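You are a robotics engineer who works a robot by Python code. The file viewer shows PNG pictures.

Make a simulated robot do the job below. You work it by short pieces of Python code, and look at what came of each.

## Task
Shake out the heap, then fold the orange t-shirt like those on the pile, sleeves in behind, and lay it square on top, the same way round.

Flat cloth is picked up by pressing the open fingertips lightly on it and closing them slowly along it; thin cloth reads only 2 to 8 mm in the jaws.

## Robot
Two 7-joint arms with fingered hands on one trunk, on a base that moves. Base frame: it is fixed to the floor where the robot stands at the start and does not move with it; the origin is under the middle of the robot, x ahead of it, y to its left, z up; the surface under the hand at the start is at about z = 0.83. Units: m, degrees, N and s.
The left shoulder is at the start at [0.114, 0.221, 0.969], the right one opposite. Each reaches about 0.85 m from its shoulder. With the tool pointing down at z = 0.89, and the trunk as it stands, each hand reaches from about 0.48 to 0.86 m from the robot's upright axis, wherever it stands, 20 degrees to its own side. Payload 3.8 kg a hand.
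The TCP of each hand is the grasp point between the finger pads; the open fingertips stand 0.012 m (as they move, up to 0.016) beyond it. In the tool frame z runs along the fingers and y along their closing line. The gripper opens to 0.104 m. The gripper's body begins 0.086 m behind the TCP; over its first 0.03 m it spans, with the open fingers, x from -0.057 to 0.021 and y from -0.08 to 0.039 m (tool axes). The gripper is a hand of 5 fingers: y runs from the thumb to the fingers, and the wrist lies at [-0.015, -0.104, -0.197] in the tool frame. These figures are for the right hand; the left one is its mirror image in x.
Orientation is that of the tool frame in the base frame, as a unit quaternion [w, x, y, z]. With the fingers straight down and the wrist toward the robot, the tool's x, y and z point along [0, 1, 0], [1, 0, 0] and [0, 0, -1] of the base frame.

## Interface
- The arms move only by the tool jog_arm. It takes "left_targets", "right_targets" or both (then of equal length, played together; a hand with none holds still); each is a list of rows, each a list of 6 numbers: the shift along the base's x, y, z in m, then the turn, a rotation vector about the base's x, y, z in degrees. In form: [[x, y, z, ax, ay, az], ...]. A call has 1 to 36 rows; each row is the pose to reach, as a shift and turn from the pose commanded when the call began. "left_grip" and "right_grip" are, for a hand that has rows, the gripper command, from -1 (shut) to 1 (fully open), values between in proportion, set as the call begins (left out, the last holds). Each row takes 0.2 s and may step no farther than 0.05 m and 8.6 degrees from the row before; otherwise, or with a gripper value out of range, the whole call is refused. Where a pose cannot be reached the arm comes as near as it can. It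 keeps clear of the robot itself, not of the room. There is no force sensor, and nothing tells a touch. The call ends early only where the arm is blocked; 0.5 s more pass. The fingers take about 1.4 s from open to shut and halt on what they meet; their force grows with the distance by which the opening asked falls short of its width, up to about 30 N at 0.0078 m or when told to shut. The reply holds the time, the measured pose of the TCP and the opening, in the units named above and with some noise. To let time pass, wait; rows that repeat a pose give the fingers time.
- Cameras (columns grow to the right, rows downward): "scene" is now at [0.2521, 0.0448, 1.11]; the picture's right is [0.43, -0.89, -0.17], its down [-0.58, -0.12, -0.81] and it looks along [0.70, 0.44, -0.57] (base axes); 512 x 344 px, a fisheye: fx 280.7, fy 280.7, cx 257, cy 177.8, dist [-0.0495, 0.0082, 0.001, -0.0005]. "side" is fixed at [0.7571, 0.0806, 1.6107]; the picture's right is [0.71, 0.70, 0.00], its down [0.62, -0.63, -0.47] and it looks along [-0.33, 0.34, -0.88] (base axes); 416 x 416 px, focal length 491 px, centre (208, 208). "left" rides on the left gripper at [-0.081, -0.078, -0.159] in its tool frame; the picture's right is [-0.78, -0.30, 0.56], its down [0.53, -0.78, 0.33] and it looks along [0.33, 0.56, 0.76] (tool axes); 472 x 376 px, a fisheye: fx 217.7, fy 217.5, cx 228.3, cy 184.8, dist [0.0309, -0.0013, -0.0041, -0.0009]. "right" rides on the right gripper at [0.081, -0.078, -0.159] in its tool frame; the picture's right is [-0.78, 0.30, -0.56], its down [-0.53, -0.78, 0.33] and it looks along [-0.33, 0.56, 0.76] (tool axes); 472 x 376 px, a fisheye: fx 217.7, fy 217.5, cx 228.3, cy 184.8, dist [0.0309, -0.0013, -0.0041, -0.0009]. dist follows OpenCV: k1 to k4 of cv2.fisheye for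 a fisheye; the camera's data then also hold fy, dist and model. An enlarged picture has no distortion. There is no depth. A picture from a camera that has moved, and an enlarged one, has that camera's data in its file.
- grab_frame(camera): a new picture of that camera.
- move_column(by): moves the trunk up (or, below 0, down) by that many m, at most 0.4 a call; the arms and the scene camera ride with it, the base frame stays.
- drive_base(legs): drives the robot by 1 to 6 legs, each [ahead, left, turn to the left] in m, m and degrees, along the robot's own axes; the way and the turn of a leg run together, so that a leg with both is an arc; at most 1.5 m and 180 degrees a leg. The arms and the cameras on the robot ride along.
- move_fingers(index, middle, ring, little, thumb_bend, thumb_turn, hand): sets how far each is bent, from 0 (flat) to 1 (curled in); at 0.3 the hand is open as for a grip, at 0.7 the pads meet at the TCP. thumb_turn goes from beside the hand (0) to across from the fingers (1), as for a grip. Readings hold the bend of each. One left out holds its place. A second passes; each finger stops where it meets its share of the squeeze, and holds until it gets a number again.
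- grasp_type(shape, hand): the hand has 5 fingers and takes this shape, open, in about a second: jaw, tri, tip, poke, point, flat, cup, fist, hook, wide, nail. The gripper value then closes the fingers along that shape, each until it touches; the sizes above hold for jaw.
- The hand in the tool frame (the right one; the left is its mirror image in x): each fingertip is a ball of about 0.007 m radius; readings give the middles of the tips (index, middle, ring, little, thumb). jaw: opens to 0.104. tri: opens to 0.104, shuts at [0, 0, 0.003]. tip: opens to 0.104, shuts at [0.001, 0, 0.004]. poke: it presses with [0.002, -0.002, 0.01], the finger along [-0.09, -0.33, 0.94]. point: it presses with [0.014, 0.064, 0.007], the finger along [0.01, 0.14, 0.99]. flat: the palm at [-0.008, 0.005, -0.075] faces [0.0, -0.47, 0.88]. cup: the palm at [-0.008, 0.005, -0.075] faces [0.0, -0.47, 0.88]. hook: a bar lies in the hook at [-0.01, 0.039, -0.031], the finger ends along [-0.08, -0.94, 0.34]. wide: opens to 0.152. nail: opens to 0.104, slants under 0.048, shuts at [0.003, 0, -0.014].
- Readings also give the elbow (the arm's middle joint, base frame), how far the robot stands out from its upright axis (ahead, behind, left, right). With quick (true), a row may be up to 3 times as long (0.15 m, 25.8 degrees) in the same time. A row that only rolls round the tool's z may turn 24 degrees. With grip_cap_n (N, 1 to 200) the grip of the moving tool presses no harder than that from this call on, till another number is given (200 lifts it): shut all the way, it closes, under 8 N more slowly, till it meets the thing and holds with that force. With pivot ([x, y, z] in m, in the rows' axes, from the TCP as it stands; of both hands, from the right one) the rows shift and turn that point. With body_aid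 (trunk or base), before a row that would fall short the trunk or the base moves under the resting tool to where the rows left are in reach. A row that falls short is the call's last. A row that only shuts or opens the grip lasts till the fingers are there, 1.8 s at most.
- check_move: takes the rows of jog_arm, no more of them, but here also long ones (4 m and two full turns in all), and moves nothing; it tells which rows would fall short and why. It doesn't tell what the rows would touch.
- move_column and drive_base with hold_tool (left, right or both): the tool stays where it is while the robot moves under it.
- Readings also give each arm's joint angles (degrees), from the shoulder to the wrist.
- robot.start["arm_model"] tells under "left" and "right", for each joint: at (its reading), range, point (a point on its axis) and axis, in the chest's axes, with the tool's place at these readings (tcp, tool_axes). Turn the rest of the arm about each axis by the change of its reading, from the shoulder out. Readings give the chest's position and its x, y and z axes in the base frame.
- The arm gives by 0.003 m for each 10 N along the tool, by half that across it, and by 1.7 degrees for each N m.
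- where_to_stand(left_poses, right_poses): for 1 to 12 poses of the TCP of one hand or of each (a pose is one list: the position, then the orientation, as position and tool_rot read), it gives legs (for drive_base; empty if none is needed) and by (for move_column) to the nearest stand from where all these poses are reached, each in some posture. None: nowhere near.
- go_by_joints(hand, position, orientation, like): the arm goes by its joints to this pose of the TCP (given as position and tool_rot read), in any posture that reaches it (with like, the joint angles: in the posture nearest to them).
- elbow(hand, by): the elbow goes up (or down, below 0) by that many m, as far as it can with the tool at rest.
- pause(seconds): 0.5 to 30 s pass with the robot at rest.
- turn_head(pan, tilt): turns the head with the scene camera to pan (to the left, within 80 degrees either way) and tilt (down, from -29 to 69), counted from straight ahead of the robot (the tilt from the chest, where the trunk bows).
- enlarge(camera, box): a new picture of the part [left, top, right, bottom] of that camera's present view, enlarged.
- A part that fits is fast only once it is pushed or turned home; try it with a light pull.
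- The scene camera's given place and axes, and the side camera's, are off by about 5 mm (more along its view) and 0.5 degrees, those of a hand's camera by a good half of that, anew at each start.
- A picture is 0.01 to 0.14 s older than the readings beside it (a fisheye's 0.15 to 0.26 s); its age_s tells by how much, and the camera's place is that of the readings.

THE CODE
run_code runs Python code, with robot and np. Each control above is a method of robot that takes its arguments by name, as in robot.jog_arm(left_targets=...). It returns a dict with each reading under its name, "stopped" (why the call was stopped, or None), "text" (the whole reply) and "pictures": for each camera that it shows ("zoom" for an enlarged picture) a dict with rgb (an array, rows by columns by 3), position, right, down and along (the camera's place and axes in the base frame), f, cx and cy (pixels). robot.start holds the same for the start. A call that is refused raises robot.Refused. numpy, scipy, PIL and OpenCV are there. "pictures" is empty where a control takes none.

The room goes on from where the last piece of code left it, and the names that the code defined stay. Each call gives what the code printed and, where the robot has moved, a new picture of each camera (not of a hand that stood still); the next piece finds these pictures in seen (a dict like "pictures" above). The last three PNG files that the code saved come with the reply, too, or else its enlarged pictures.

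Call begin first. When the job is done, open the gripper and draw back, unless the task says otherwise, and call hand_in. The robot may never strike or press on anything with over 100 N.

Request:
begin()

```text
The code runs in /workdir/runs/start0.
time: 0.0
left_position: [0.3605, 0.3619, 1.0303]
left_tool_rot: [0.0, 0.707, 0.707, 0.0]
left_grip_width: 0.1039
left_shape: jaw
left_bend: [0.3, 0.3, 0.3, 0.3, 0.3, 0.97]
left_fingertips: [[-0.0065, 0.0585, 0.0029], [0.0105, 0.0589, 0.0035], [0.0281, 0.0594, -0.0004], [0.0431, 0.0568, -0.0185], [0.0003, -0.059, 0.0022]]
left_joint angles: [30.0, 81.9, 55.1, 126.3, 100.2, -115.2, 33.1]
left_elbow: [0.1362, 0.5121, 0.9535]
right_position: [0.5703, 0.0487, 1.0772]
right_tool_rot: [0.001, 0.707, 0.708, 0.0]
right_grip_width: 0.1037
right_shape: jaw
right_bend: [0.3, 0.3, 0.3, 0.3, 0.3, 0.97]
right_fingertips: [[0.006, 0.0583, 0.0033], [-0.011, 0.0594, 0.0041], [-0.0277, 0.0584, -0.0003], [-0.0435, 0.0572, -0.0193], [-0.0005, -0.0594, 0.0018]]
right_joint angles: [138.1, 8.1, -69.9, 74.1, -105.6, 104.6, -117.8]
right_elbow: [0.3728, -0.2346, 1.1106]
trunk travel left (down, up): [-0.075, 0.381]
robot x, y, heading: [0.0001, 0.0005, -0.1]
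stands out: [0.646, 0.317, 0.582, 0.308]
chest position: [0.0775, -0.0003, 0.9837]
chest axes: [[0.9295, 0.0, -0.3689], [0.0, 1.0, -0.0001], [0.3689, 0.0001, 0.9295]]
head pan, tilt: [27.4, 15.6]
at 0 s; pictures: scene, right, left, side
```

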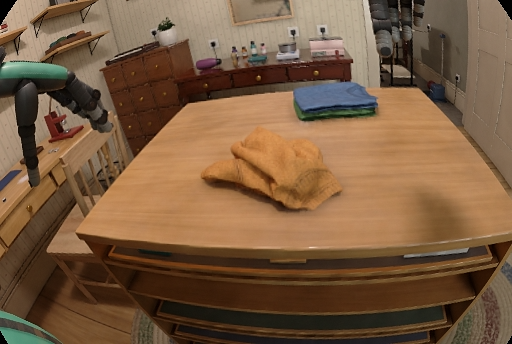

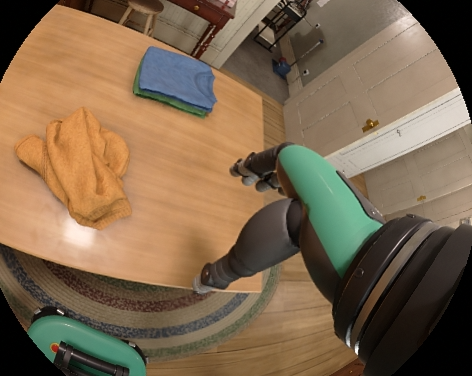

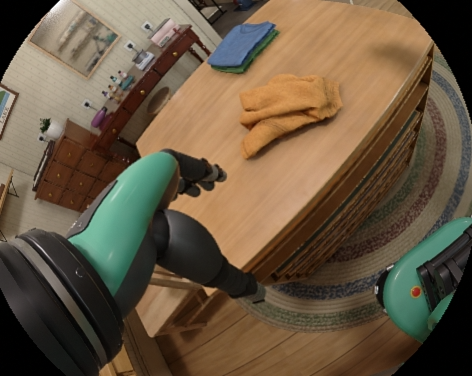

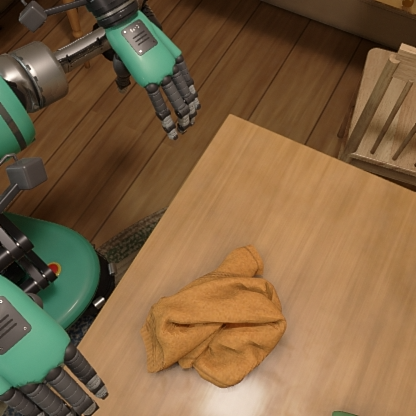

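```python
import cv2
from PIL import Image
print(robot.start.keys())
for k,p in robot.start['pictures'].items():
    print(k,{a:b for a,b in p.items() if a!='rgb'})
r=robot.enlarge(camera='scene',box=[280,65,395,140])
print({a:b for a,b in r['pictures']['zoom'].items() if a!='rgb'})
r=robot.enlarge(camera='right',box=[120,30,230,130])
r=robot.enlarge(camera='side',box=[130,230,300,400])
```

```text
dict_keys(['stopped', 'text', 'time', 'left_position', 'left_tool_rot', 'left_grip_width', 'left_shape', 'left_bend', 'left_fingertips', 'left_joint angles', 'left_elbow', 'right_position', 'right_tool_rot', 'right_grip_width', 'right_shape', 'right_bend', 'right_fingertips', 'right_joint angles', 'right_elbow', 'trunk travel left (down, up)', 'robot x, y, heading', 'stands out', 'chest position', 'chest axes', 'head pan, tilt', 'pictures', 'arm_model'])
scene {'position': array([0.2521, 0.0448, 1.11  ]), 'right': array([ 0.4279, -0.8878, -0.1697]), 'down': array([-0.5772, -0.1239, -0.8071]), 'along': array([ 0.6955,  0.4433, -0.5655]), 'f': 280.7, 'cx': 257.0, 'cy': 177.8, 'fy': 280.7, 'dist': array([-0.0495,  0.0082,  0.001 , -0.0005]), 'model': 'fisheye', 'age_s': 0.173}
right {'position': array([0.4923, 0.13  , 1.2349]), 'right': array([ 0.2959, -0.7763,  0.5566]), 'down': array([-0.7773, -0.5344, -0.332 ]), 'along': array([ 0.5552, -0.3345, -0.7615]), 'f': 217.7, 'cx': 228.3, 'cy': 184.8, 'fy': 217.5, 'dist': array([ 0.0309, -0.0013, -0.0041, -0.0009]), 'model': 'fisheye', 'age_s': 0.212}
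left {'position': array([0.2839, 0.2807, 1.1899]), 'right': array([-0.2965, -0.7764, -0.556 ]), 'down': array([-0.7778,  0.5342, -0.3312]), 'along': array([ 0.5543,  0.3342, -0.7623]), 'f': 217.7, 'cx': 228.3, 'cy': 184.8, 'fy': 217.5, 'dist': array([ 0.0309, -0.0013, -0.0041, -0.0009]), 'model': 'fisheye', 'age_s': 0.223}
side {'position': array([0.7571, 0.0806, 1.6107]), 'right': array([0.7145, 0.6997, 0.    ]), 'down': array([ 0.6171, -0.6302, -0.4713]), 'along': array([-0.3297,  0.3367, -0.882 ]), 'f': 490.8, 'cx': 208.0, 'cy': 208.0, 'age_s': 0.019}
{'position': array([0.2521, 0.0448, 1.11  ]), 'right': array([ 0.4279, -0.8878, -0.1697]), 'down': array([-0.5772, -0.1239, -0.8071]), 'along': array([ 0.6955,  0.4433, -0.5655]), 'f': 1018.3, 'cx': -84.3, 'cy': 568.6, 'age_s': 0.173}
at 0 s; pictures: 002_zoom.png, 003_zoom.png, 004_zoom.png
```

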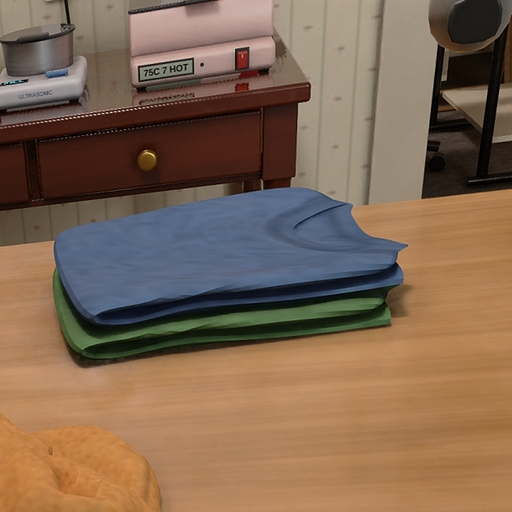

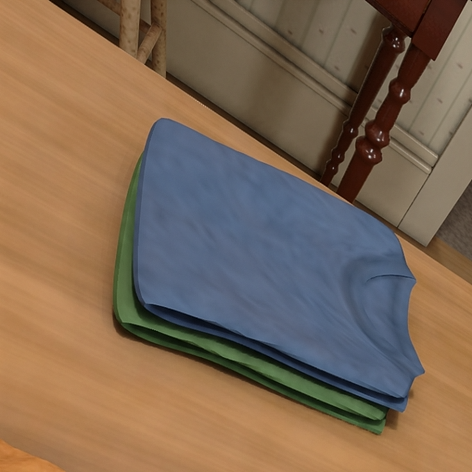

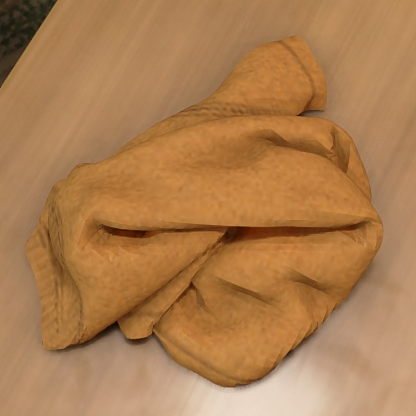

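```python
from scipy.spatial.transform import Rotation as Rot
from PIL import ImageDraw
def ray(p,u,v):
    x=(u-p['cx'])/p['f']; y=(v-p['cy'])/p.get('fy',p['f'])
    if p.get('model')=='fisheye':
        td=np.hypot(x,y); k=p['dist']; t=td
        for _ in range(20):
            t=td/(1+k[0]*t**2+k[1]*t**4+k[2]*t**6+k[3]*t**8)
        s=np.sin(t)/max(td,1e-9); d=np.array([x*s,y*s,np.cos(t)])
    else: d=np.array([x,y,1.0])
    w=d[0]*np.array(p['right'])+d[1]*np.array(p['down'])+d[2]*np.array(p['along'])
    return w/np.linalg.norm(w)
def onz(p,u,v,z=0.83):
    d=ray(p,u,v); o=np.array(p['position']); return o+d*(z-o[2])/d[2]
def proj(p,P):
    P=np.asarray(P,float); d=P-np.array(p['position'])
    x=d@np.array(p['right']); y=d@np.array(p['down']); z=d@np.array(p['along'])
    if p.get('model')=='fisheye':
        r=np.hypot(x,y); t=np.arctan2(r,z); k=p['dist']
        td=t*(1+k[0]*t**2+k[1]*t**4+k[2]*t**6+k[3]*t**8); s=td/np.maximum(r,1e-9)
        u=p['cx']+p['f']*x*s; v=p['cy']+p.get('fy',p['f'])*y*s
        u=np.where(t<1.5,u,-1e4)
    else:
        u=p['cx']+p['f']*x/z; v=p['cy']+p['f']*y/z
        u=np.where(z>0,u,-1e4)
    return np.stack([u,v],-1)
def tri(obs):
    A=np.zeros((3,3)); b=np.zeros(3)
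    for p,u,v in obs:
        d=ray(p,u,v); M=np.eye(3)-np.outer(d,d); A+=M; b+=M@np.array(p['position'])
    X=np.linalg.solve(A,b)
    return X,[np.round(proj(p,X)-[u,v],1) for p,u,v in obs]
def top(p,xr=(0.3,1.4),yr=(-0.4,0.8),z=0.83,res=0.002,grid=0.1):
    xs=np.arange(xr[1],xr[0],-res); ys=np.arange(yr[1],yr[0],-res)
    X,Y=np.meshgrid(xs,ys,indexing='ij'); uv=proj(p,np.stack([X,Y,np.full_like(X,z)],-1)).astype(np.float32)
    im=cv2.remap(np.ascontiguousarray(p['rgb']),uv[...,0],uv[...,1],cv2.INTER_CUBIC)
    I=Image.fromarray(im); D=ImageDraw.Draw(I,'RGBA')
    if grid:
        for x in np.arange(np.ceil(xr[0]/grid)*grid,xr[1],grid):
            r=(xr[1]-x)/res; D.line([(0,r),(I.width,r)],fill=(255,255,255,70)); D.text((2,r),'%.2f'%x,fill=(0,255,255,255))
        for y in np.arange(np.ceil(yr[0]/grid)*grid,yr[1],grid):
            c=(yr[1]-y)/res; D.line([(c,0),(c,I.height)],fill=(255,255,255,70)); D.text((c+1,2),'%.2f'%y,fill=(0,255,255,255))
    return I
def hcat(ims):
    W=sum(i.width for i in ims); H=max(i.height for i in ims); O=Image.new('RGB',(W,H)); x=0
    for i in ims: O.paste(i,(x,0)); x+=i.width
    return O
P=robot.start['pictures']
hcat([top(P['scene']),top(P['right'])]).save('a.png')
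hcat([top(P['left']),top(P['side'])]).save('b.png')
print(tri([(P['scene'],77,231),(P['side'],231,114)]))
print(tri([(P['scene'],201,176),(P['side'],251,245),(P['right'],15,149),(P['left'],246,158)]))
print(robot.start['arm_model'])
```

```text
(array([0.35354572, 0.55965153, 0.8279382 ]), [array([-2.9, -0.6]), array([0.4, 3.3])])
(array([0.57420865, 0.37505289, 0.83527515]), [array([-1.1, -0.9]), array([0.9, 2. ]), array([-0.9,  1.7]), array([-0. , -0.3])])
{'left': {'at': [29.95, 81.92, 55.06, 126.34, 100.18, -115.17, 33.08], 'range': [[-66.0, 170.0], [-23.0, 147.0], [-147.0, 147.0], [2.0, 144.0], [-164.0, 164.0], [-115.0, 115.0], [-172.0, 172.0]], 'point': [[0.0396, 0.152, 0.0002], [0.0396, 0.221, 0.0002], [0.0457, 0.3077, -0.0105], [0.0628, 0.5135, -0.0061], [0.0693, 0.4873, 0.0996], [0.0763, 0.3771, 0.2933], [0.1233, 0.3771, 0.2647]], 'axis': [[0.0, -1.0, -0.0001], [0.8663, 0.0, 0.4995], [-0.0701, -0.9901, 0.1216], [0.9934, -0.0804, -0.0817], [-0.0315, 0.4941, -0.8688], [-0.284, -0.8379, -0.4662], [-0.8539, 0.0, 0.5204]], 'slides': [False, False, False, False, False, False, False], 'tcp': [0.2462, 0.3621, 0.1485], 'tool_axes': [[0.0, 1.0, 0.0], [0.9295, 0.0, 0.3688], [0.3688, 0.0, -0.9295]]}, 'right': {'at': [138.12, 8.06, -69.88, 74.12, -105.56, 104.64, -117.8], 'range': [[-66.0, 170.0], [-23.0, 147.0], [-147.0, 147.0], [2.0, 144.0], [-164.0, 164.0], [-115.0, 115.0], [-172.0, 172.0]], 'point': [[0.0396, -0.1522, 0.0001], [0.0396, -0.2212, 0.0001], [0.0975, -0.2335, 0.0647], [0.2276, -0.2347, 0.2252], [0.2497, -0.1564, 0.2977], [0.2539, 0.0345, 0.413], [0.3009, 0.0345, 0.3844]], 'axis': [[0.0, -1.0, -0.0001], [0.7448, 0.0001, -0.6673], [0.6607, -0.1403, 0.7374], [-0.7315, -0.3406, 0.5906], [0.0189, 0.8558, 0.5169], [-0.4604, 0.4664, -0.7553], [0.8539, 0.0001, -0.5204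]], 'slides': [False, False, False, False, False, False, False], 'tcp': [0.4237, 0.0495, 0.2682], 'tool_axes': [[-0.0001, 1.0, 0.0001], [0.9295, 0.0, 0.3687], [0.3687, 0.0001, -0.9295]]}}
at 0 s; pictures: a.png, b.png
```

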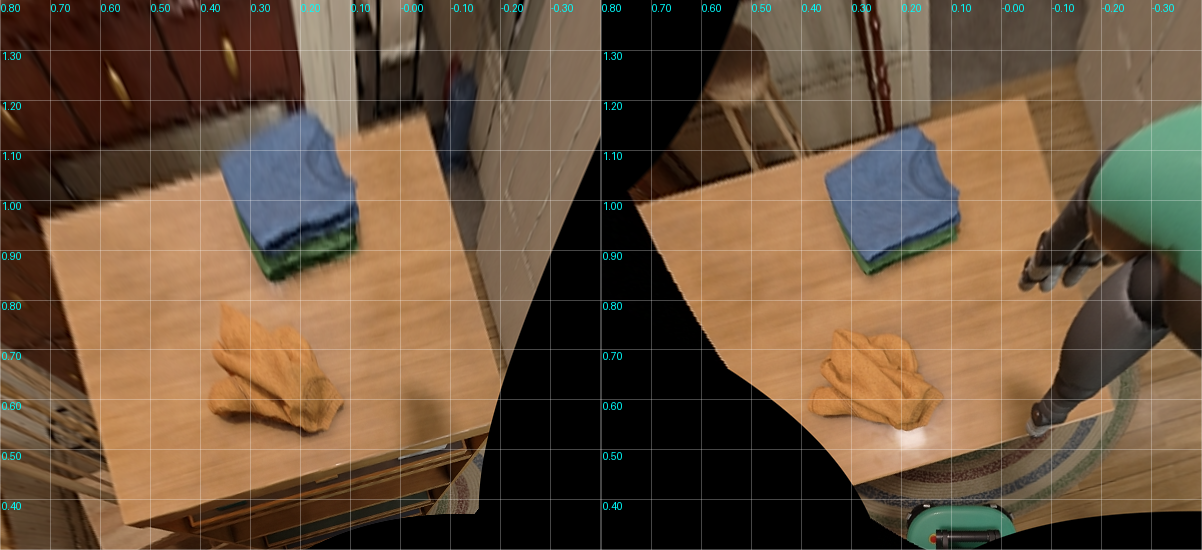

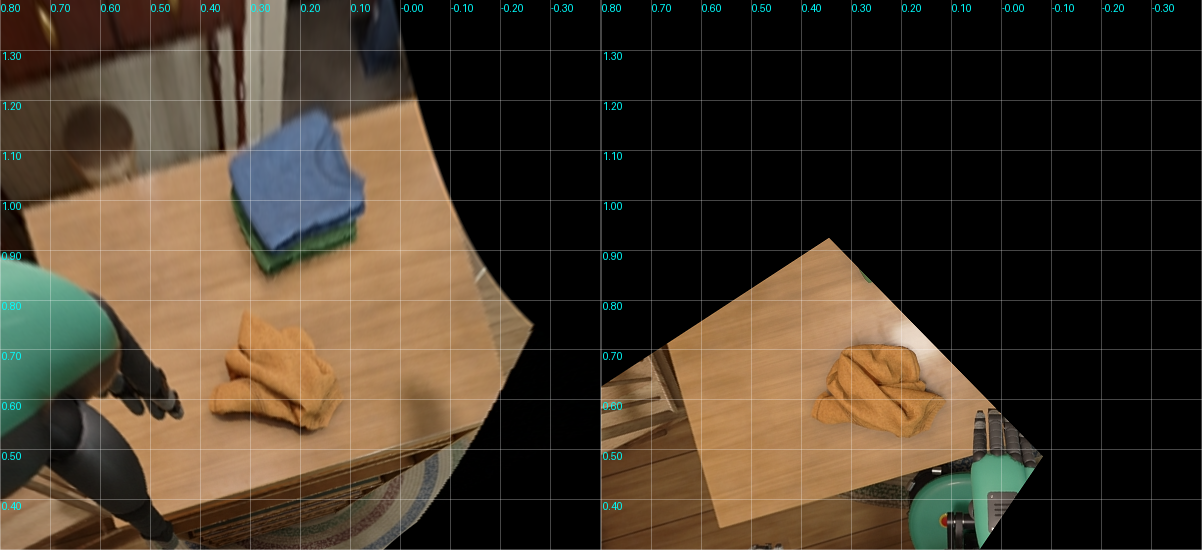

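```python
S=P['side']
a=onz(S,231,114); b=onz(S,78,343); c=onz(S,415,192); print(a,b,c)
print(np.degrees(np.arctan2(*(b-a)[[1,0]]))+90, np.degrees(np.arctan2(*(c-a)[[1,0]])))
print(onz(P['right'],263,292),onz(P['right'],263,97))
print('base front',onz(S,114,280,0.1),onz(S,114,280,0.2))
r=robot.drive_base(legs=[[0,0,15.6]]); print(r['text'])
r=robot.move_column(by=0.2); print(r['text'])
r=robot.turn_head(pan=0,tilt=35); print(r['text'])
```

```text
[0.34846935 0.56395604 0.83      ] [0.48760609 0.06364096 0.83      ] [0.71343669 0.66826304 0.83      ]
15.54115556063735 15.949840904515492
[ 0.5831149 -0.2332307  0.83     ] [ 1.21563782 -0.0526467   0.83      ]
base front [0.15987197 0.255696   0.1       ] [0.19940517 0.24410561 0.2       ]
time: 1.4
left_position: [0.2489, 0.4465, 1.0306]
left_tool_rot: [0.0, 0.602, 0.799, 0.001]
left_grip_width: 0.1039
left_shape: jaw
left_bend: [0.3, 0.3, 0.3, 0.3, 0.3, 0.97]
left_fingertips: [[-0.0065, 0.0585, 0.0029], [0.0105, 0.0589, 0.0035], [0.0281, 0.0594, -0.0004], [0.0431, 0.0568, -0.0185], [0.0003, -0.059, 0.0022]]
left_joint angles: [30.0, 81.9, 55.1, 126.4, 100.2, -115.2, 33.1]
left_elbow: [-0.0129, 0.5282, 0.9552]
right_position: [0.5347, 0.2034, 1.0757]
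right_tool_rot: [0.0, 0.603, 0.798, 0.001]
right_grip_width: 0.1037
right_shape: jaw
right_bend: [0.3, 0.3, 0.3, 0.3, 0.3, 0.97]
right_fingertips: [[0.006, 0.0583, 0.0033], [-0.011, 0.0594, 0.0041], [-0.0277, 0.0584, -0.0003], [-0.0435, 0.0572, -0.0193], [-0.0005, -0.0594, 0.0018]]
right_joint angles: [138.1, 8.1, -69.9, 74.1, -105.6, 104.7, -117.8]
right_elbow: [0.4229, -0.1233, 1.1083]
trunk travel left (down, up): [-0.075, 0.381]
robot x, y, heading: [0.0003, 0.0005, 16.0]
stands out: [0.647, 0.346, 0.581, 0.335]
chest position: [0.075, 0.0209, 0.984]
chest axes: [[0.8939, 0.2544, -0.3691], [-0.2736, 0.9619, 0.0005], [0.3552, 0.1006, 0.9294]]
head pan, tilt: [27.4, 15.6]
time: 4.3
left_position: [0.2497, 0.4463, 1.229]
left_tool_rot: [0.0, 0.604, 0.797, 0.0]
left_grip_width: 0.1039
left_shape: jaw
left_bend: [0.3, 0.3, 0.3, 0.3, 0.3, 0.97]
left_fingertips: [[-0.0065, 0.0585, 0.0029], [0.0105, 0.0589, 0.0035], [0.0281, 0.0594, -0.0004], [0.0431, 0.0568, -0.0185], [0.0003, -0.059, 0.0022]]
left_joint angles: [30.7, 84.0, 23.0, 122.0, 91.1, -102.7, 30.2]
left_elbow: [-0.072, 0.512, 1.1917]
right_position: [0.5369, 0.2044, 1.2749]
right_tool_rot: [0.0, 0.603, 0.798, 0.001]
right_grip_width: 0.1037
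right_shape: jaw
right_bend: [0.3, 0.3, 0.3, 0.3, 0.3, 0.97]
right_fingertips: [[0.006, 0.0583, 0.0033], [-0.011, 0.0594, 0.0041], [-0.0277, 0.0584, -0.0003], [-0.0435, 0.0572, -0.0193], [-0.0005, -0.0594, 0.0018]]
right_joint angles: [123.8, 4.1, -83.3, 58.4, -100.3, 90.7, -126.3]
right_elbow: [0.3381, -0.124, 1.3399]
trunk travel left (down, up): [-0.275, 0.181]
robot x, y, heading: [0.0002, 0.0006, 15.9]
stands out: [0.647, 0.346, 0.581, 0.335]
chest position: [-0.0026, -0.0019, 1.2023]
chest axes: [[0.9583, 0.2715, -0.0896], [-0.2726, 0.9621, -0.0002], [0.0862, 0.0246, 0.996]]
head pan, tilt: [27.4, 15.6]
time: 5.7
left_position: [0.2492, 0.4463, 1.2292]
left_tool_rot: [0.001, 0.604, 0.797, 0.001]
left_grip_width: 0.1039
left_shape: jaw
left_bend: [0.3, 0.3, 0.3, 0.3, 0.3, 0.97]
left_fingertips: [[-0.0065, 0.0585, 0.0029], [0.0105, 0.0589, 0.0035], [0.0281, 0.0594, -0.0004], [0.0431, 0.0568, -0.0185], [0.0003, -0.059, 0.0022]]
left_joint angles: [30.7, 83.8, 23.2, 122.0, 91.0, -102.9, 30.2]
left_elbow: [-0.072, 0.512, 1.1917]
right_position: [0.535, 0.2037, 1.2758]
right_tool_rot: [0.0, 0.603, 0.798, 0.001]
right_grip_width: 0.1037
right_shape: jaw
right_bend: [0.3, 0.3, 0.3, 0.3, 0.3, 0.97]
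right_fingertips: [[0.006, 0.0583, 0.0033], [-0.011, 0.0594, 0.0041], [-0.0277, 0.0584, -0.0003], [-0.0435, 0.0572, -0.0193], [-0.0005, -0.0594, 0.0018]]
right_joint angles: [123.9, 4.1, -83.3, 58.3, -100.3, 90.7, -126.3]
right_elbow: [0.3374, -0.1244, 1.3405]
trunk travel left (down, up): [-0.275, 0.181]
robot x, y, heading: [0.0002, 0.0006, 15.9]
stands out: [0.646, 0.346, 0.581, 0.335]
chest position: [-0.0029, -0.002, 1.2023]
chest axes: [[0.9583, 0.2715, -0.0894], [-0.2726, 0.9621, -0.0001], [0.086, 0.0245, 0.996]]
head pan, tilt: [0.1, 34.9]
at 6 s; pictures: scene, right, left, side
```

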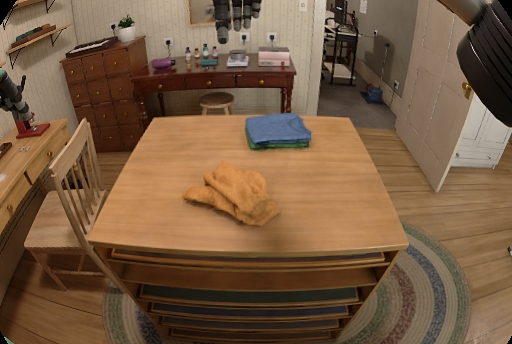

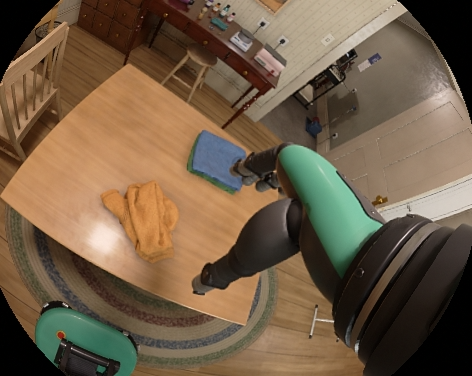

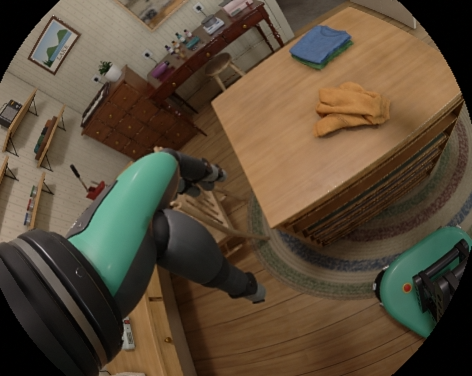

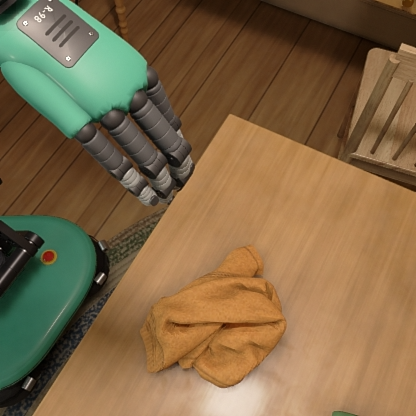

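```python
TH=np.radians(15.7); RT=Rot.from_euler('z',TH)  # table->base
def toT(v): return RT.inv().apply(v)
def toB(v): return RT.apply(v)
def camT(p):
    q=dict(p)
    for k in('position','right','down','along'): q[k]=toT(np.array(p[k],float))
    return q
R0=Rot.from_matrix(np.array([[0,1,0],[1,0,0],[0,0,-1]]).T)
def ori(yaw=0,pitch=0,roll=0):
    return Rot.from_euler('z',yaw,degrees=True)*Rot.from_euler('y',-pitch,degrees=True)*Rot.from_euler('x',roll,degrees=True)*R0
def q2R(q): return Rot.from_quat([q[1],q[2],q[3],q[0]])
def R2q(R): q=R.as_quat(); return [q[3],q[0],q[1],q[2]]
last=r; cmd={}
def meas(h,r=None):
    r=r or last
    return toT(np.array(r[h+'_position'])), RT.inv()*q2R(r[h+'_tool_rot'])
def sync(hs=('left','right')):
    for h in hs: cmd[h]=meas(h)
sync()
def status(r=None):
    r=r or last
    for h in('left','right'):
        p,R=meas(h,r); e=(R*R0.inv()).as_euler('ZYX',degrees=True)
        print(h,np.round(p,4),'ypr',np.round([e[0],-e[1],e[2]],1),'w',r[h+'_grip_width'],'j',np.round(r[h+'_joint angles']).astype(int),'elb',np.round(toT(r[h+'_elbow']),2))
    b=r['robot x, y, heading']; print('base',np.round(toT([b[0],b[1],0])[:2],3),b[2],'trunk',r['trunk travel left (down, up)'],'t',r['time'],'stopped',r['stopped'])
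def interp(paths,step=0.04,astep=7):
    # paths: {hand:[(p,R),...]} same length
    hs=list(paths); out={h:[] for h in hs}; cur={h:cmd[h] for h in hs}
    for i in range(len(paths[hs[0]])):
        n=1; tg={}
        for h in hs:
            p,R=paths[h][i]; p=np.array(p,float); R=R if R is not None else cur[h][1]; tg[h]=(p,R)
            n=max(n,int(np.ceil(np.linalg.norm(p-cur[h][0])/step-1e-6)),int(np.ceil(np.degrees((R*cur[h][1].inv()).magnitude())/astep-1e-6)))
        for h in hs:
            p,R=tg[h]; rv=(R*cur[h][1].inv()).as_rotvec()
            for k in range(1,n+1): out[h].append((cur[h][0]+(p-cur[h][0])*k/n,Rot.from_rotvec(rv*k/n)*cur[h][1]))
            cur[h]=tg[h]
    return out
def rows(h,seq):
    p0,Ra=cmd[h]
    return [list(map(float,np.r_[toB(p-p0),toB((R*Ra.inv()).as_rotvec(degrees=True))])) for p,R in seq]
def norm(x):
    if x is None: return None
    if isinstance(x,tuple): return [x]
    return x
def go(L=None,R=None,lg=None,rg=None,step=0.04,astep=7,quiet=False,**kw):
    global last
    paths={h:norm(x) for h,x in(('left',L),('right',R)) if x is not None}
    seq=interp(paths,step,astep); n=len(next(iter(seq.values())))
    for i in range(0,n,36):
        a={h+'_targets':rows(h,s[i:i+36]) for h,s in seq.items()}
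        if i==0:
            if lg is not None: a['left_grip']=lg
            if rg is not None: a['right_grip']=rg
        last=robot.jog_arm(**a,**kw)
        for h,s in seq.items(): cmd[h]=s[i:i+36][-1]
        if last['stopped']:
            print('STOPPED',last['stopped']); sync(list(seq)); status(); raise RuntimeError('stopped')
    if not quiet: status()
    return last
def chk(L=None,R=None):
    paths={h:norm(x) for h,x in(('left',L),('right',R)) if x is not None}
    a={h+'_targets':rows(h,[(np.array(p,float),Rr) for p,Rr in s]) for h,s in paths.items()}
    r=robot.check_move(**a); print(r['text']); return r
def grab(c): return camT(robot.grab_frame(camera=c)['pictures'][c])
def zoom(c,box): return camT(robot.enlarge(camera=c,box=[int(b) for b in box])['pictures']['zoom'])
def zoomat(c,p,X,half):
    u,v=proj(p,X); H,W=p['rgb'].shape[:2]
    u=min(max(u,half),W-half); v=min(max(v,half),H-half)
    return zoom(c,[u-half,v-half,u+half,v+half])
def do(f,**k):
    global last
    last=getattr(robot,f)(**k); sync(); status(); return last
do('drive_base',legs=[[0.1,0.03,0]])
print(last['stands out'])
chk(R=[([0.85,-0.22,1.15],ori(0,0))])
chk(R=[([0.90,-0.22,1.10],ori(0,0))])
chk(L=[([0.55,0.3,1.10],ori(0,0))])
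```

```text
left [0.4602 0.393  1.2314] ypr [-0.   0.2 -0. ] w 0.1039 j [  31   84   23  122   91 -103   30] elb [0.17 0.54 1.19]
right [0.6697 0.0801 1.2761] ypr [0.1 0.2 0.1] w 0.1037 j [ 124    4  -83   58 -100   91 -126] elb [ 0.39 -0.18  1.34]
base [0.1  0.03] 15.6 trunk [-0.273, 0.183] t 7.8 stopped None
[0.646, 0.39, 0.581, 0.355]
right hand would fall short: row 1 (row 1: joint 7 at its end (1 is at the shoulder); short by 0.013 m and 0.0 degrees; no clear posture reaches the last pose from here; it does with the base 0.1 m ahead and 0.0 to the left; it does with the tool turned by [4.0, -14.0, 0.0] degrees about the base axes; with body_aid the robot looks for a place from which the rows are in reach)
right fingertips at the last pose, as now bent (base frame): [[0.932, 0.041, 1.147], [0.938, 0.025, 1.147], [0.942, 0.008, 1.151], [0.945, -0.007, 1.17], [0.821, 0.003, 1.149]]
right hand would fall short: row 1 (row 1: joint 7 at its end (1 is at the shoulder); short by 0.092 m and 0.0 degrees; no clear posture reaches the last pose from here; it does with the base 0.1 m ahead and 0.0 to the left; it does with the tool turned by [8.0, -29.0, 0.0] degrees about the base axes; with body_aid the robot looks for a place from which the rows are in reach)
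right fingertips at the last pose, as now bent (base frame): [[0.98, 0.054, 1.097], [0.986, 0.038, 1.097], [0.991, 0.022, 1.101], [0.993, 0.007, 1.12], [0.869, 0.017, 1.099]]
every row is in reach
left fingertips at the last pose, as now bent (base frame): [[0.505, 0.447, 1.096], [0.502, 0.464, 1.095], [0.498, 0.481, 1.099], [0.491, 0.494, 1.118], [0.391, 0.421, 1.097]]
at 8 s; pictures: scene, right, left, side
```

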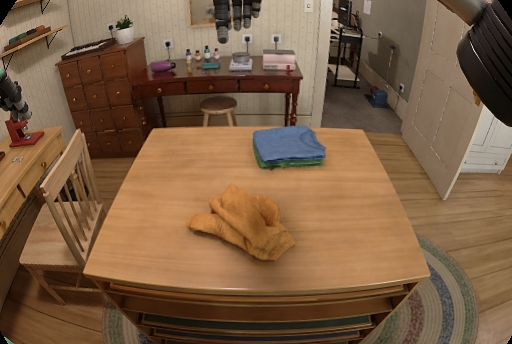

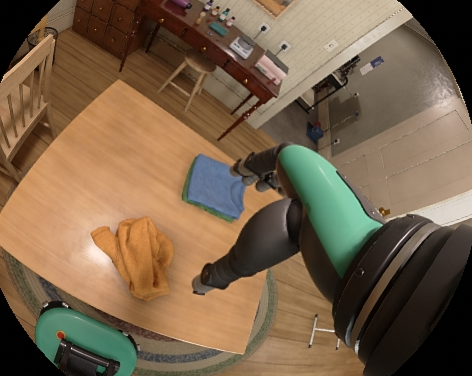

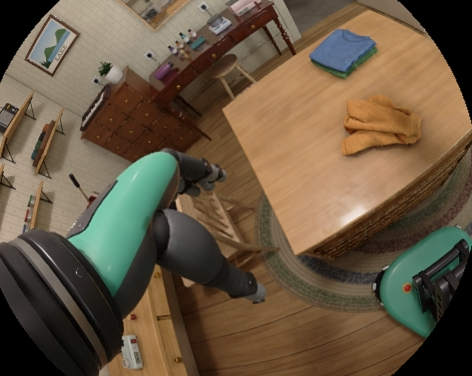

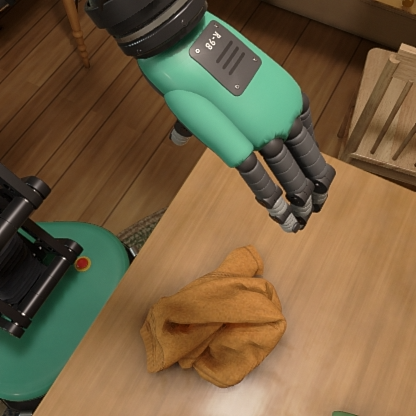

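```python
go(R=([0.90,-0.22,1.08],ori(0,35)))
pr=grab('right'); z1=zoomat('right',pr,[0.98,-0.06,0.86],75)
ps=grab('scene'); z2=zoomat('scene',ps,[0.98,-0.06,0.86],45)
Image.fromarray(z1['rgb']).save('a.png');Image.fromarray(z2['rgb']).save('b.png')
hcat([top(z1,(0.8,1.15),(-0.25,0.1),0.865,0.0007,0.05),top(z2,(0.8,1.15),(-0.25,0.1),0.865,0.0007,0.05)]).save('c.png')
```

```text
left [0.4601 0.3936 1.2313] ypr [-0.   0.2 -0. ] w 0.1039 j [  31   84   23  122   91 -103   30] elb [0.17 0.54 1.19]
right [ 0.8975 -0.2201  1.0794] ypr [ 0.4 34.6 -0.2] w 0.1038 j [  96   36  -95   60 -142   27 -120] elb [ 0.39 -0.34  1.2 ]
base [0.1  0.03] 15.6 trunk [-0.273, 0.183] t 10.5 stopped None
at 11 s; pictures: scene, right, side, a.png, b.png, c.png
```

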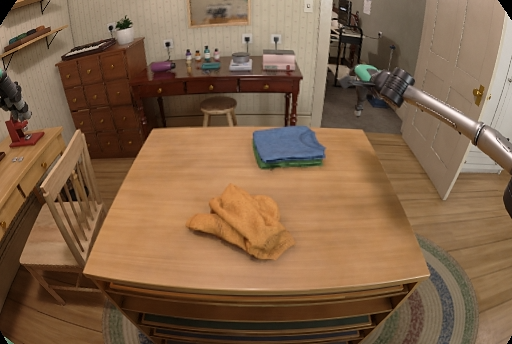

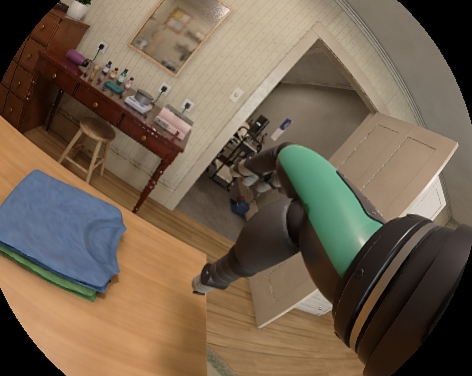

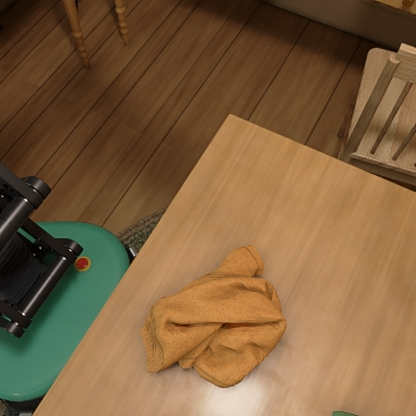

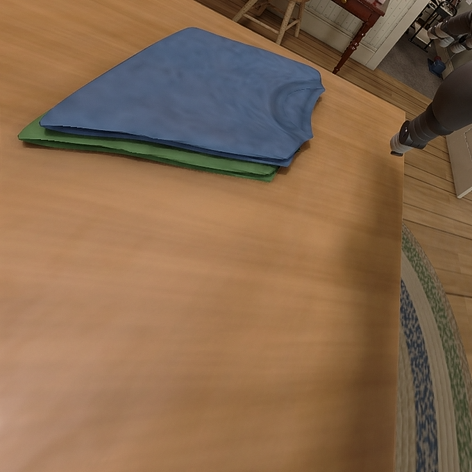

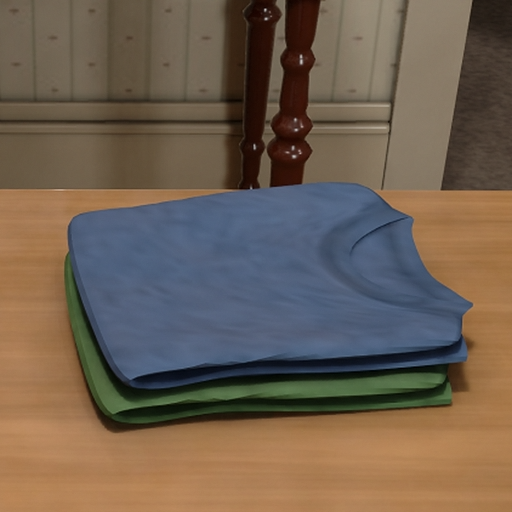

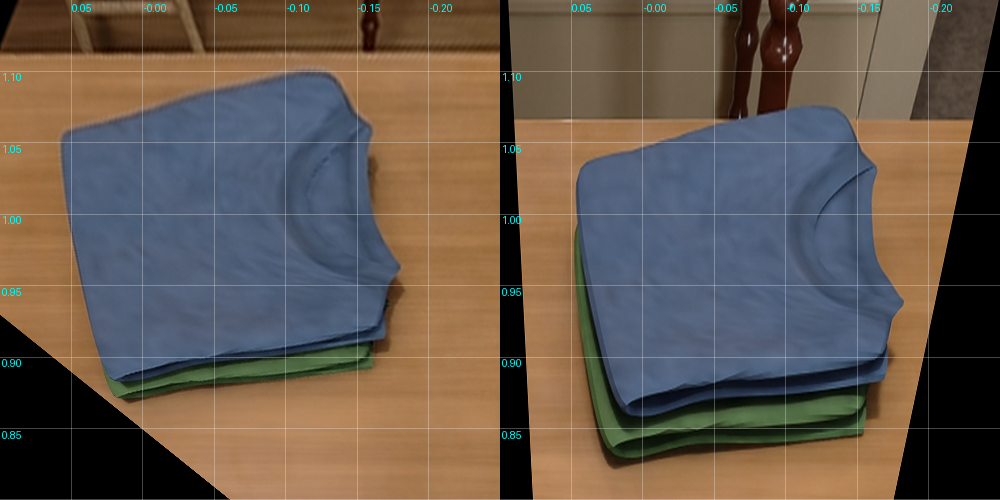

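```python
print(tri([(z1,311,138),(z2,473,306)]))
print(tri([(z1,324,88),(z2,413,219)]))
print(tri([(z1,276,180),(z2,452,405)]))
print(tri([(z1,288,165),(z2,467,361)]))
print(tri([(z1,40,123),(z2,128,383)]))
print(tri([(z1,190,28),(z2,72,218)]))
go(R=([0.72,-0.10,1.0],ori(0,0)),L=([0.62,0.38,1.02],ori(0,0)))
X=[0.66,0.08,0.85]
pr=grab('right'); z1=zoomat('right',pr,X,90)
pl=grab('left'); z3=zoomat('left',pl,X,90)
ps=grab('scene'); z2=zoomat('scene',ps,X,60)
z4=zoom('side',[135,235,295,395])
hcat([Image.fromarray(z1['rgb']),Image.fromarray(z3['rgb'])]).save('a.png');Image.fromarray(z2['rgb']).save('b.png')
top(z4,(0.5,0.8),(-0.08,0.25),0.85,0.0005,0.05).save('c.png')
```

```text
(array([ 0.97405578, -0.18724599,  0.84219549]), [array([2.4, 2.8]), array([-9.9, -3.5])])
(array([ 1.07661762, -0.16601813,  0.84451308]), [array([1.8, 4.4]), array([-12.1,  -9.1])])
(array([ 0.92488323, -0.17385578,  0.80509708]), [array([1.8, 1.9]), array([-6.4, -2. ])])
(array([ 0.93141776, -0.17733477,  0.83282902]), [array([2.7, 3. ]), array([-10. ,  -3.3])])
(array([0.88301649, 0.01791188, 0.85775632]), [array([1.8, 9.2]), array([-10.1, -10.9])])
(array([1.04282389, 0.0479827 , 0.8652748 ]), [array([-0.4,  4.6]), array([ -5.5, -10.2])])
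left [0.6187 0.3793 1.0173] ypr [-0.   0.2 -0. ] w 0.1039 j [ 37  65 -19 110  58 -78  27] elb [0.23 0.51 1.1 ]
right [ 0.7218 -0.0999  0.9971] ypr [-0. -0.  0.] w 0.1038 j [ 100   38  -98   88 -117   64 -122] elb [ 0.39 -0.35  1.22]
base [0.1  0.03] 15.6 trunk [-0.273, 0.183] t 12.5 stopped None
at 13 s; pictures: scene, right, left, side, a.png, b.png, c.png
```

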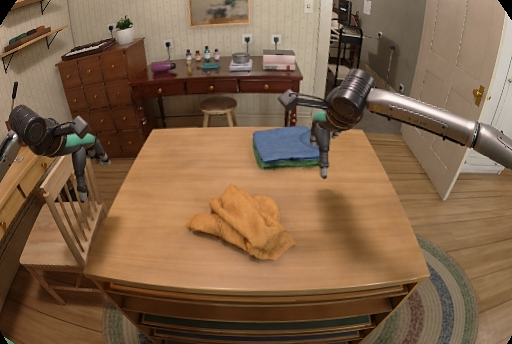

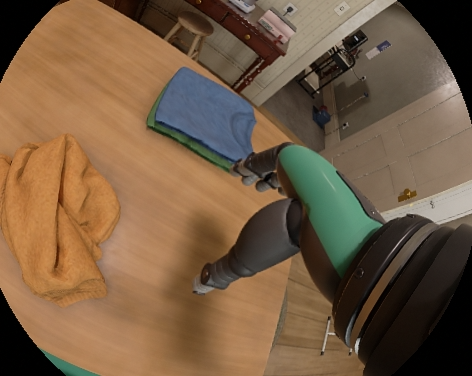

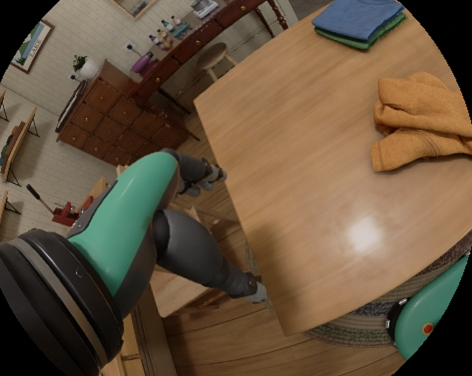

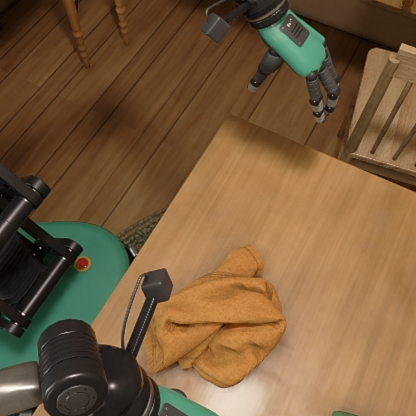

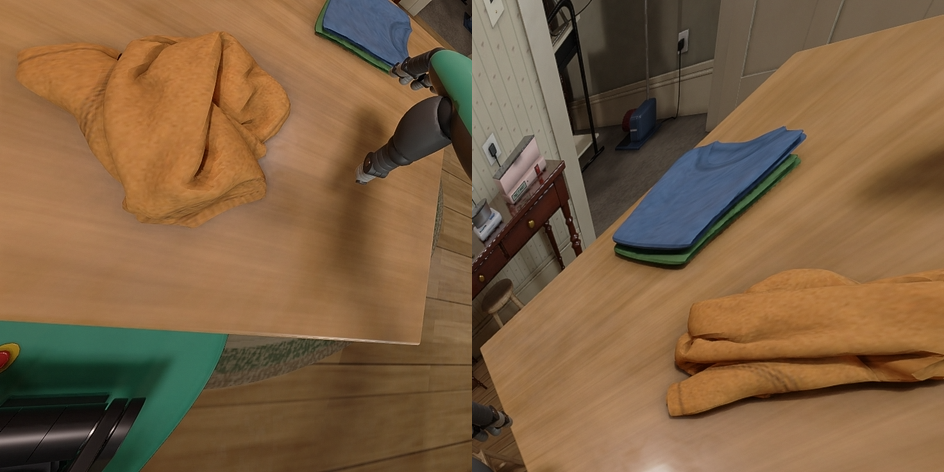

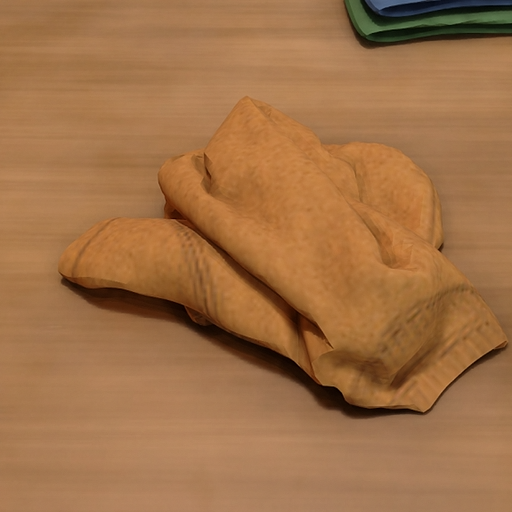

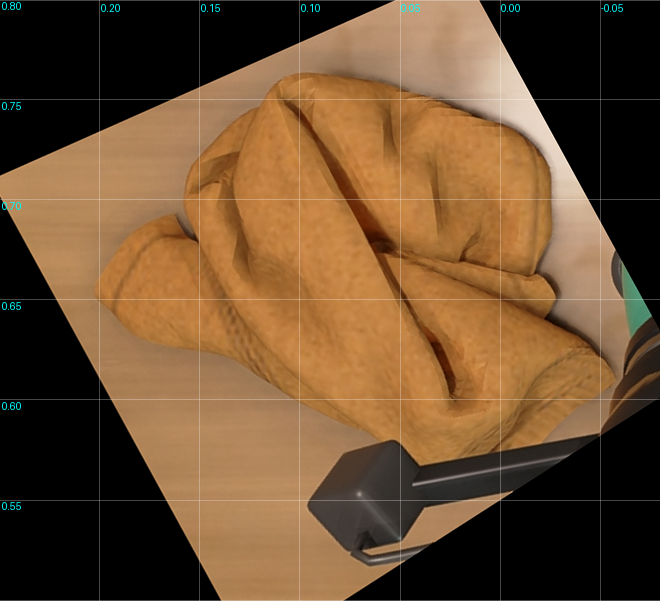

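```python
tab={}
for g in [1,0.6,0.3,0,-0.3,-0.6,-0.8,-1]:
    go(R=[cmd['right']]*2,rg=g,quiet=True)
    tab[g]=np.array(last['right_fingertips'])
    print(g,last['right_grip_width'],np.round(tab[g][[0,1,2,4]]*1000).astype(int).tolist(),last['right_bend'])
pr=grab('right'); zoom('right',[170,130,330,290])
ps=grab('scene'); zoomat('scene',ps,cmd['right'][0]+[0,0,0.04],35)
go(R=[cmd['right']]*2,rg=1)
```

```text
1 0.1038 [[6, 58, 3], [-11, 59, 4], [-28, 58, 0], [0, -59, 2]] [0.3, 0.3, 0.3, 0.3, 0.3, 0.97]
0.6 0.0841 [[6, 48, 4], [-11, 48, 4], [-28, 49, 0], [-1, -49, 3]] [0.38, 0.38, 0.38, 0.38, 0.37, 0.98]
0.3 0.0655 [[6, 41, 5], [-11, 40, 4], [-27, 42, 0], [0, -42, 3]] [0.44, 0.44, 0.44, 0.44, 0.45, 0.99]
0 0.0518 [[6, 33, 5], [-11, 33, 4], [-26, 34, 0], [-1, -34, 3]] [0.5, 0.5, 0.5, 0.5, 0.51, 1.0]
-0.3 0.0364 [[6, 25, 5], [-11, 26, 4], [-27, 26, 0], [1, -26, 3]] [0.56, 0.56, 0.56, 0.56, 0.56, 1.0]
-0.6 0.0208 [[6, 17, 4], [-11, 17, 3], [-26, 17, 0], [-1, -16, 3]] [0.63, 0.63, 0.62, 0.61, 0.62, 1.0]
-0.8 0.0077 [[6, 12, 5], [-10, 13, 4], [-27, 13, 0], [0, -11, 3]] [0.67, 0.66, 0.66, 0.66, 0.67, 1.0]
-1 0.0 [[5, 6, 4], [-10, 4, 3], [-27, 2, 0], [-1, 1, 1]] [0.7, 0.71, 0.71, 0.71, 0.7, 1.0]
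left [0.6189 0.378  1.0186] ypr [0.1 0.2 0.1] w 0.1039 j [ 37  65 -19 110  58 -78  26] elb [0.23 0.51 1.1 ]
right [ 0.7219 -0.0999  0.9992] ypr [ 0.1 -0.1 -0.1] w 0.0974 j [ 100   38  -98   88 -117   64 -122] elb [ 0.39 -0.35  1.22]
base [0.1  0.03] 15.6 trunk [-0.273, 0.183] t 28.0 stopped None
at 28 s; pictures: scene, right, side, 038_zoom.png, 040_zoom.png
```

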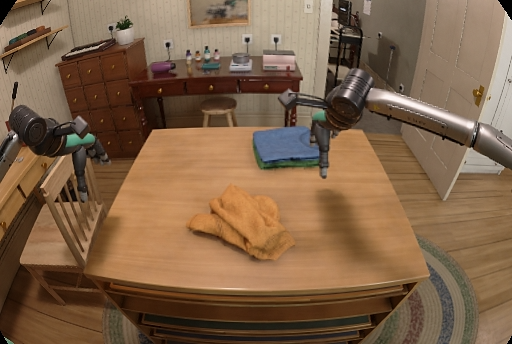

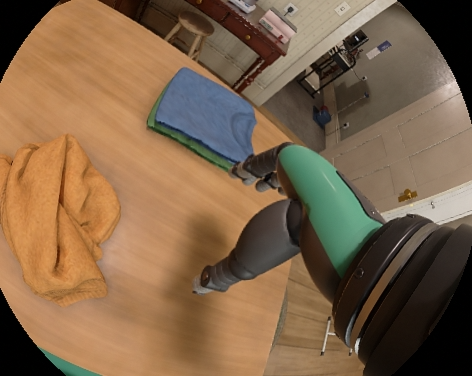

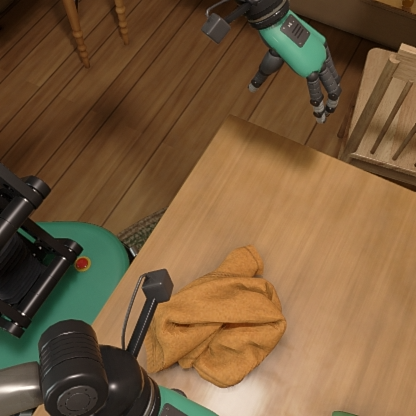

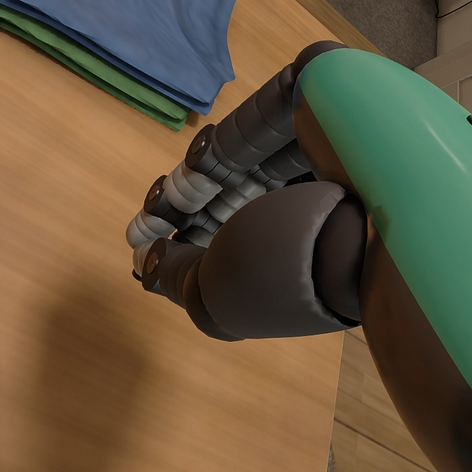

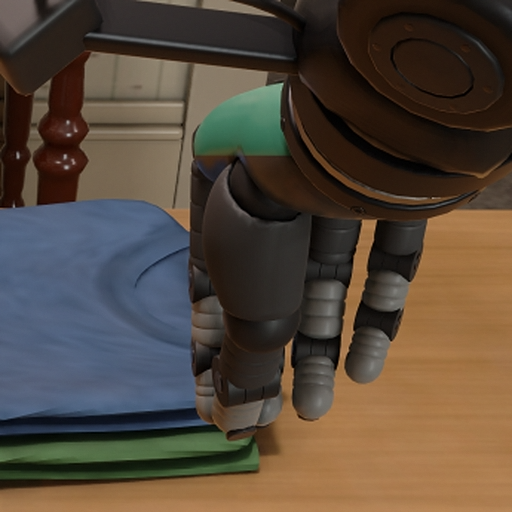

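```python
go(R=([0.70,-0.18,0.87],ori()),L=([0.64,0.32,0.87],ori()),lg=0,rg=0)
for z in [0.856,0.850,0.847,0.844,0.842,0.840,0.838,0.836]:
    go(R=[([0.70,-0.18,z],ori())]*2,L=[([0.64,0.32,z],ori())]*2,quiet=True)
    o=[]; hit=False
    for h in('left','right'):
        p,R=meas(h); tips=R.apply(np.array(last[h+'_fingertips']))+p
        o.append((round(p[2],4),np.round(tips[[0,1,4],2]-0.007,4).tolist(),last[h+'_grip_width']))
        if p[2]-z>0.003: hit=True
    print(z,o)
    if hit: break
go(R=([0.70,-0.18,0.9],ori()),L=([0.64,0.32,0.9],ori()))
```

```text
left [0.6401 0.32   0.8684] ypr [0.1 0.3 0. ] w 0.051 j [ 30  52 -30 104  38 -66  32] elb [0.24 0.47 1.04]
right [ 0.6993 -0.1768  0.8696] ypr [ 0.1 -0.1 -0.1] w 0.0511 j [  89   48 -103   91 -128   49 -119] elb [ 0.35 -0.39  1.17]
base [0.1  0.03] 15.6 trunk [-0.273, 0.183] t 31.6 stopped None
0.856 [(np.float64(0.8543), [0.8434, 0.8437, 0.8448], 0.0517), (np.float64(0.8569), [0.8458, 0.8462, 0.8469], 0.0521)]
0.85 [(np.float64(0.8484), [0.8375, 0.8378, 0.8389], 0.0517), (np.float64(0.8508), [0.8397, 0.8401, 0.8408], 0.0521)]
0.847 [(np.float64(0.8449), [0.834, 0.8343, 0.8354], 0.0517), (np.float64(0.8473), [0.8362, 0.8366, 0.8373], 0.0521)]
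0.844 [(np.float64(0.8439), [0.833, 0.8333, 0.8344], 0.0517), (np.float64(0.8442), [0.8331, 0.8335, 0.8342], 0.0521)]
0.842 [(np.float64(0.8409), [0.83, 0.8302, 0.8315], 0.0517), (np.float64(0.8436), [0.8325, 0.8329, 0.8336], 0.0521)]
0.84 [(np.float64(0.8408), [0.8299, 0.8301, 0.8314], 0.0521), (np.float64(0.8433), [0.8323, 0.8326, 0.8332], 0.0521)]
left [0.6405 0.3204 0.8997] ypr [-0.   0.3  0. ] w 0.052 j [ 32  53 -28 106  40 -70  32] elb [0.24 0.48 1.05]
right [ 0.7004 -0.1798  0.9014] ypr [ 0.1 -0.1 -0.1] w 0.0521 j [  92   50 -103   93 -125   52 -121] elb [ 0.35 -0.39  1.18]
base [0.1  0.03] 15.6 trunk [-0.273, 0.183] t 37.0 stopped None
at 37 s; pictures: scene, right, left, side
```

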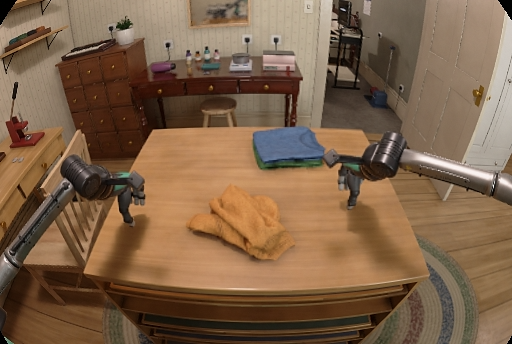

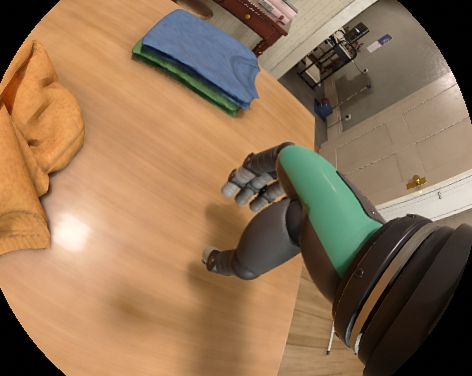

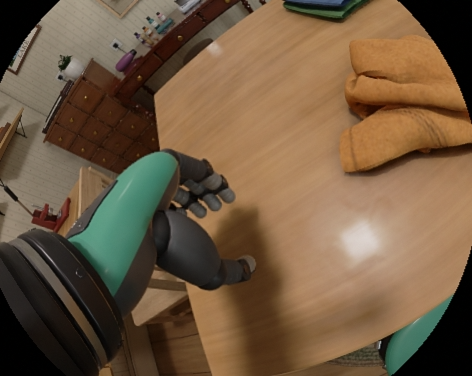

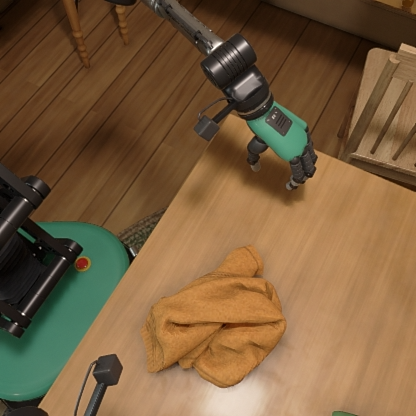

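```python
go(R=([0.64,-0.10,0.92],ori(10,-15)),L=([0.64,0.32,0.98],ori()))
pr=grab('right'); z1=zoomat('right',pr,[0.6,0.0,0.84],70)
ps=grab('scene'); z2=zoomat('scene',ps,[0.6,0.0,0.84],30)
pl=grab('left'); z3=zoomat('left',pl,[0.64,0.14,0.84],60)
```

```text
left [0.6382 0.3203 0.9798] ypr [-0.   0.3  0.1] w 0.052 j [ 40  54 -26 109  46 -80  31] elb [0.26 0.48 1.07]
right [ 0.6401 -0.1001  0.9211] ypr [ 10.2 -15.   -0.1] w 0.0521 j [  96   42 -100   94 -107   64 -132] elb [ 0.37 -0.36  1.19]
base [0.1  0.03] 15.6 trunk [-0.273, 0.183] t 38.0 stopped None
at 38 s; pictures: scene, right, left, side, 054_zoom.png, 056_zoom.png, 058_zoom.png
```

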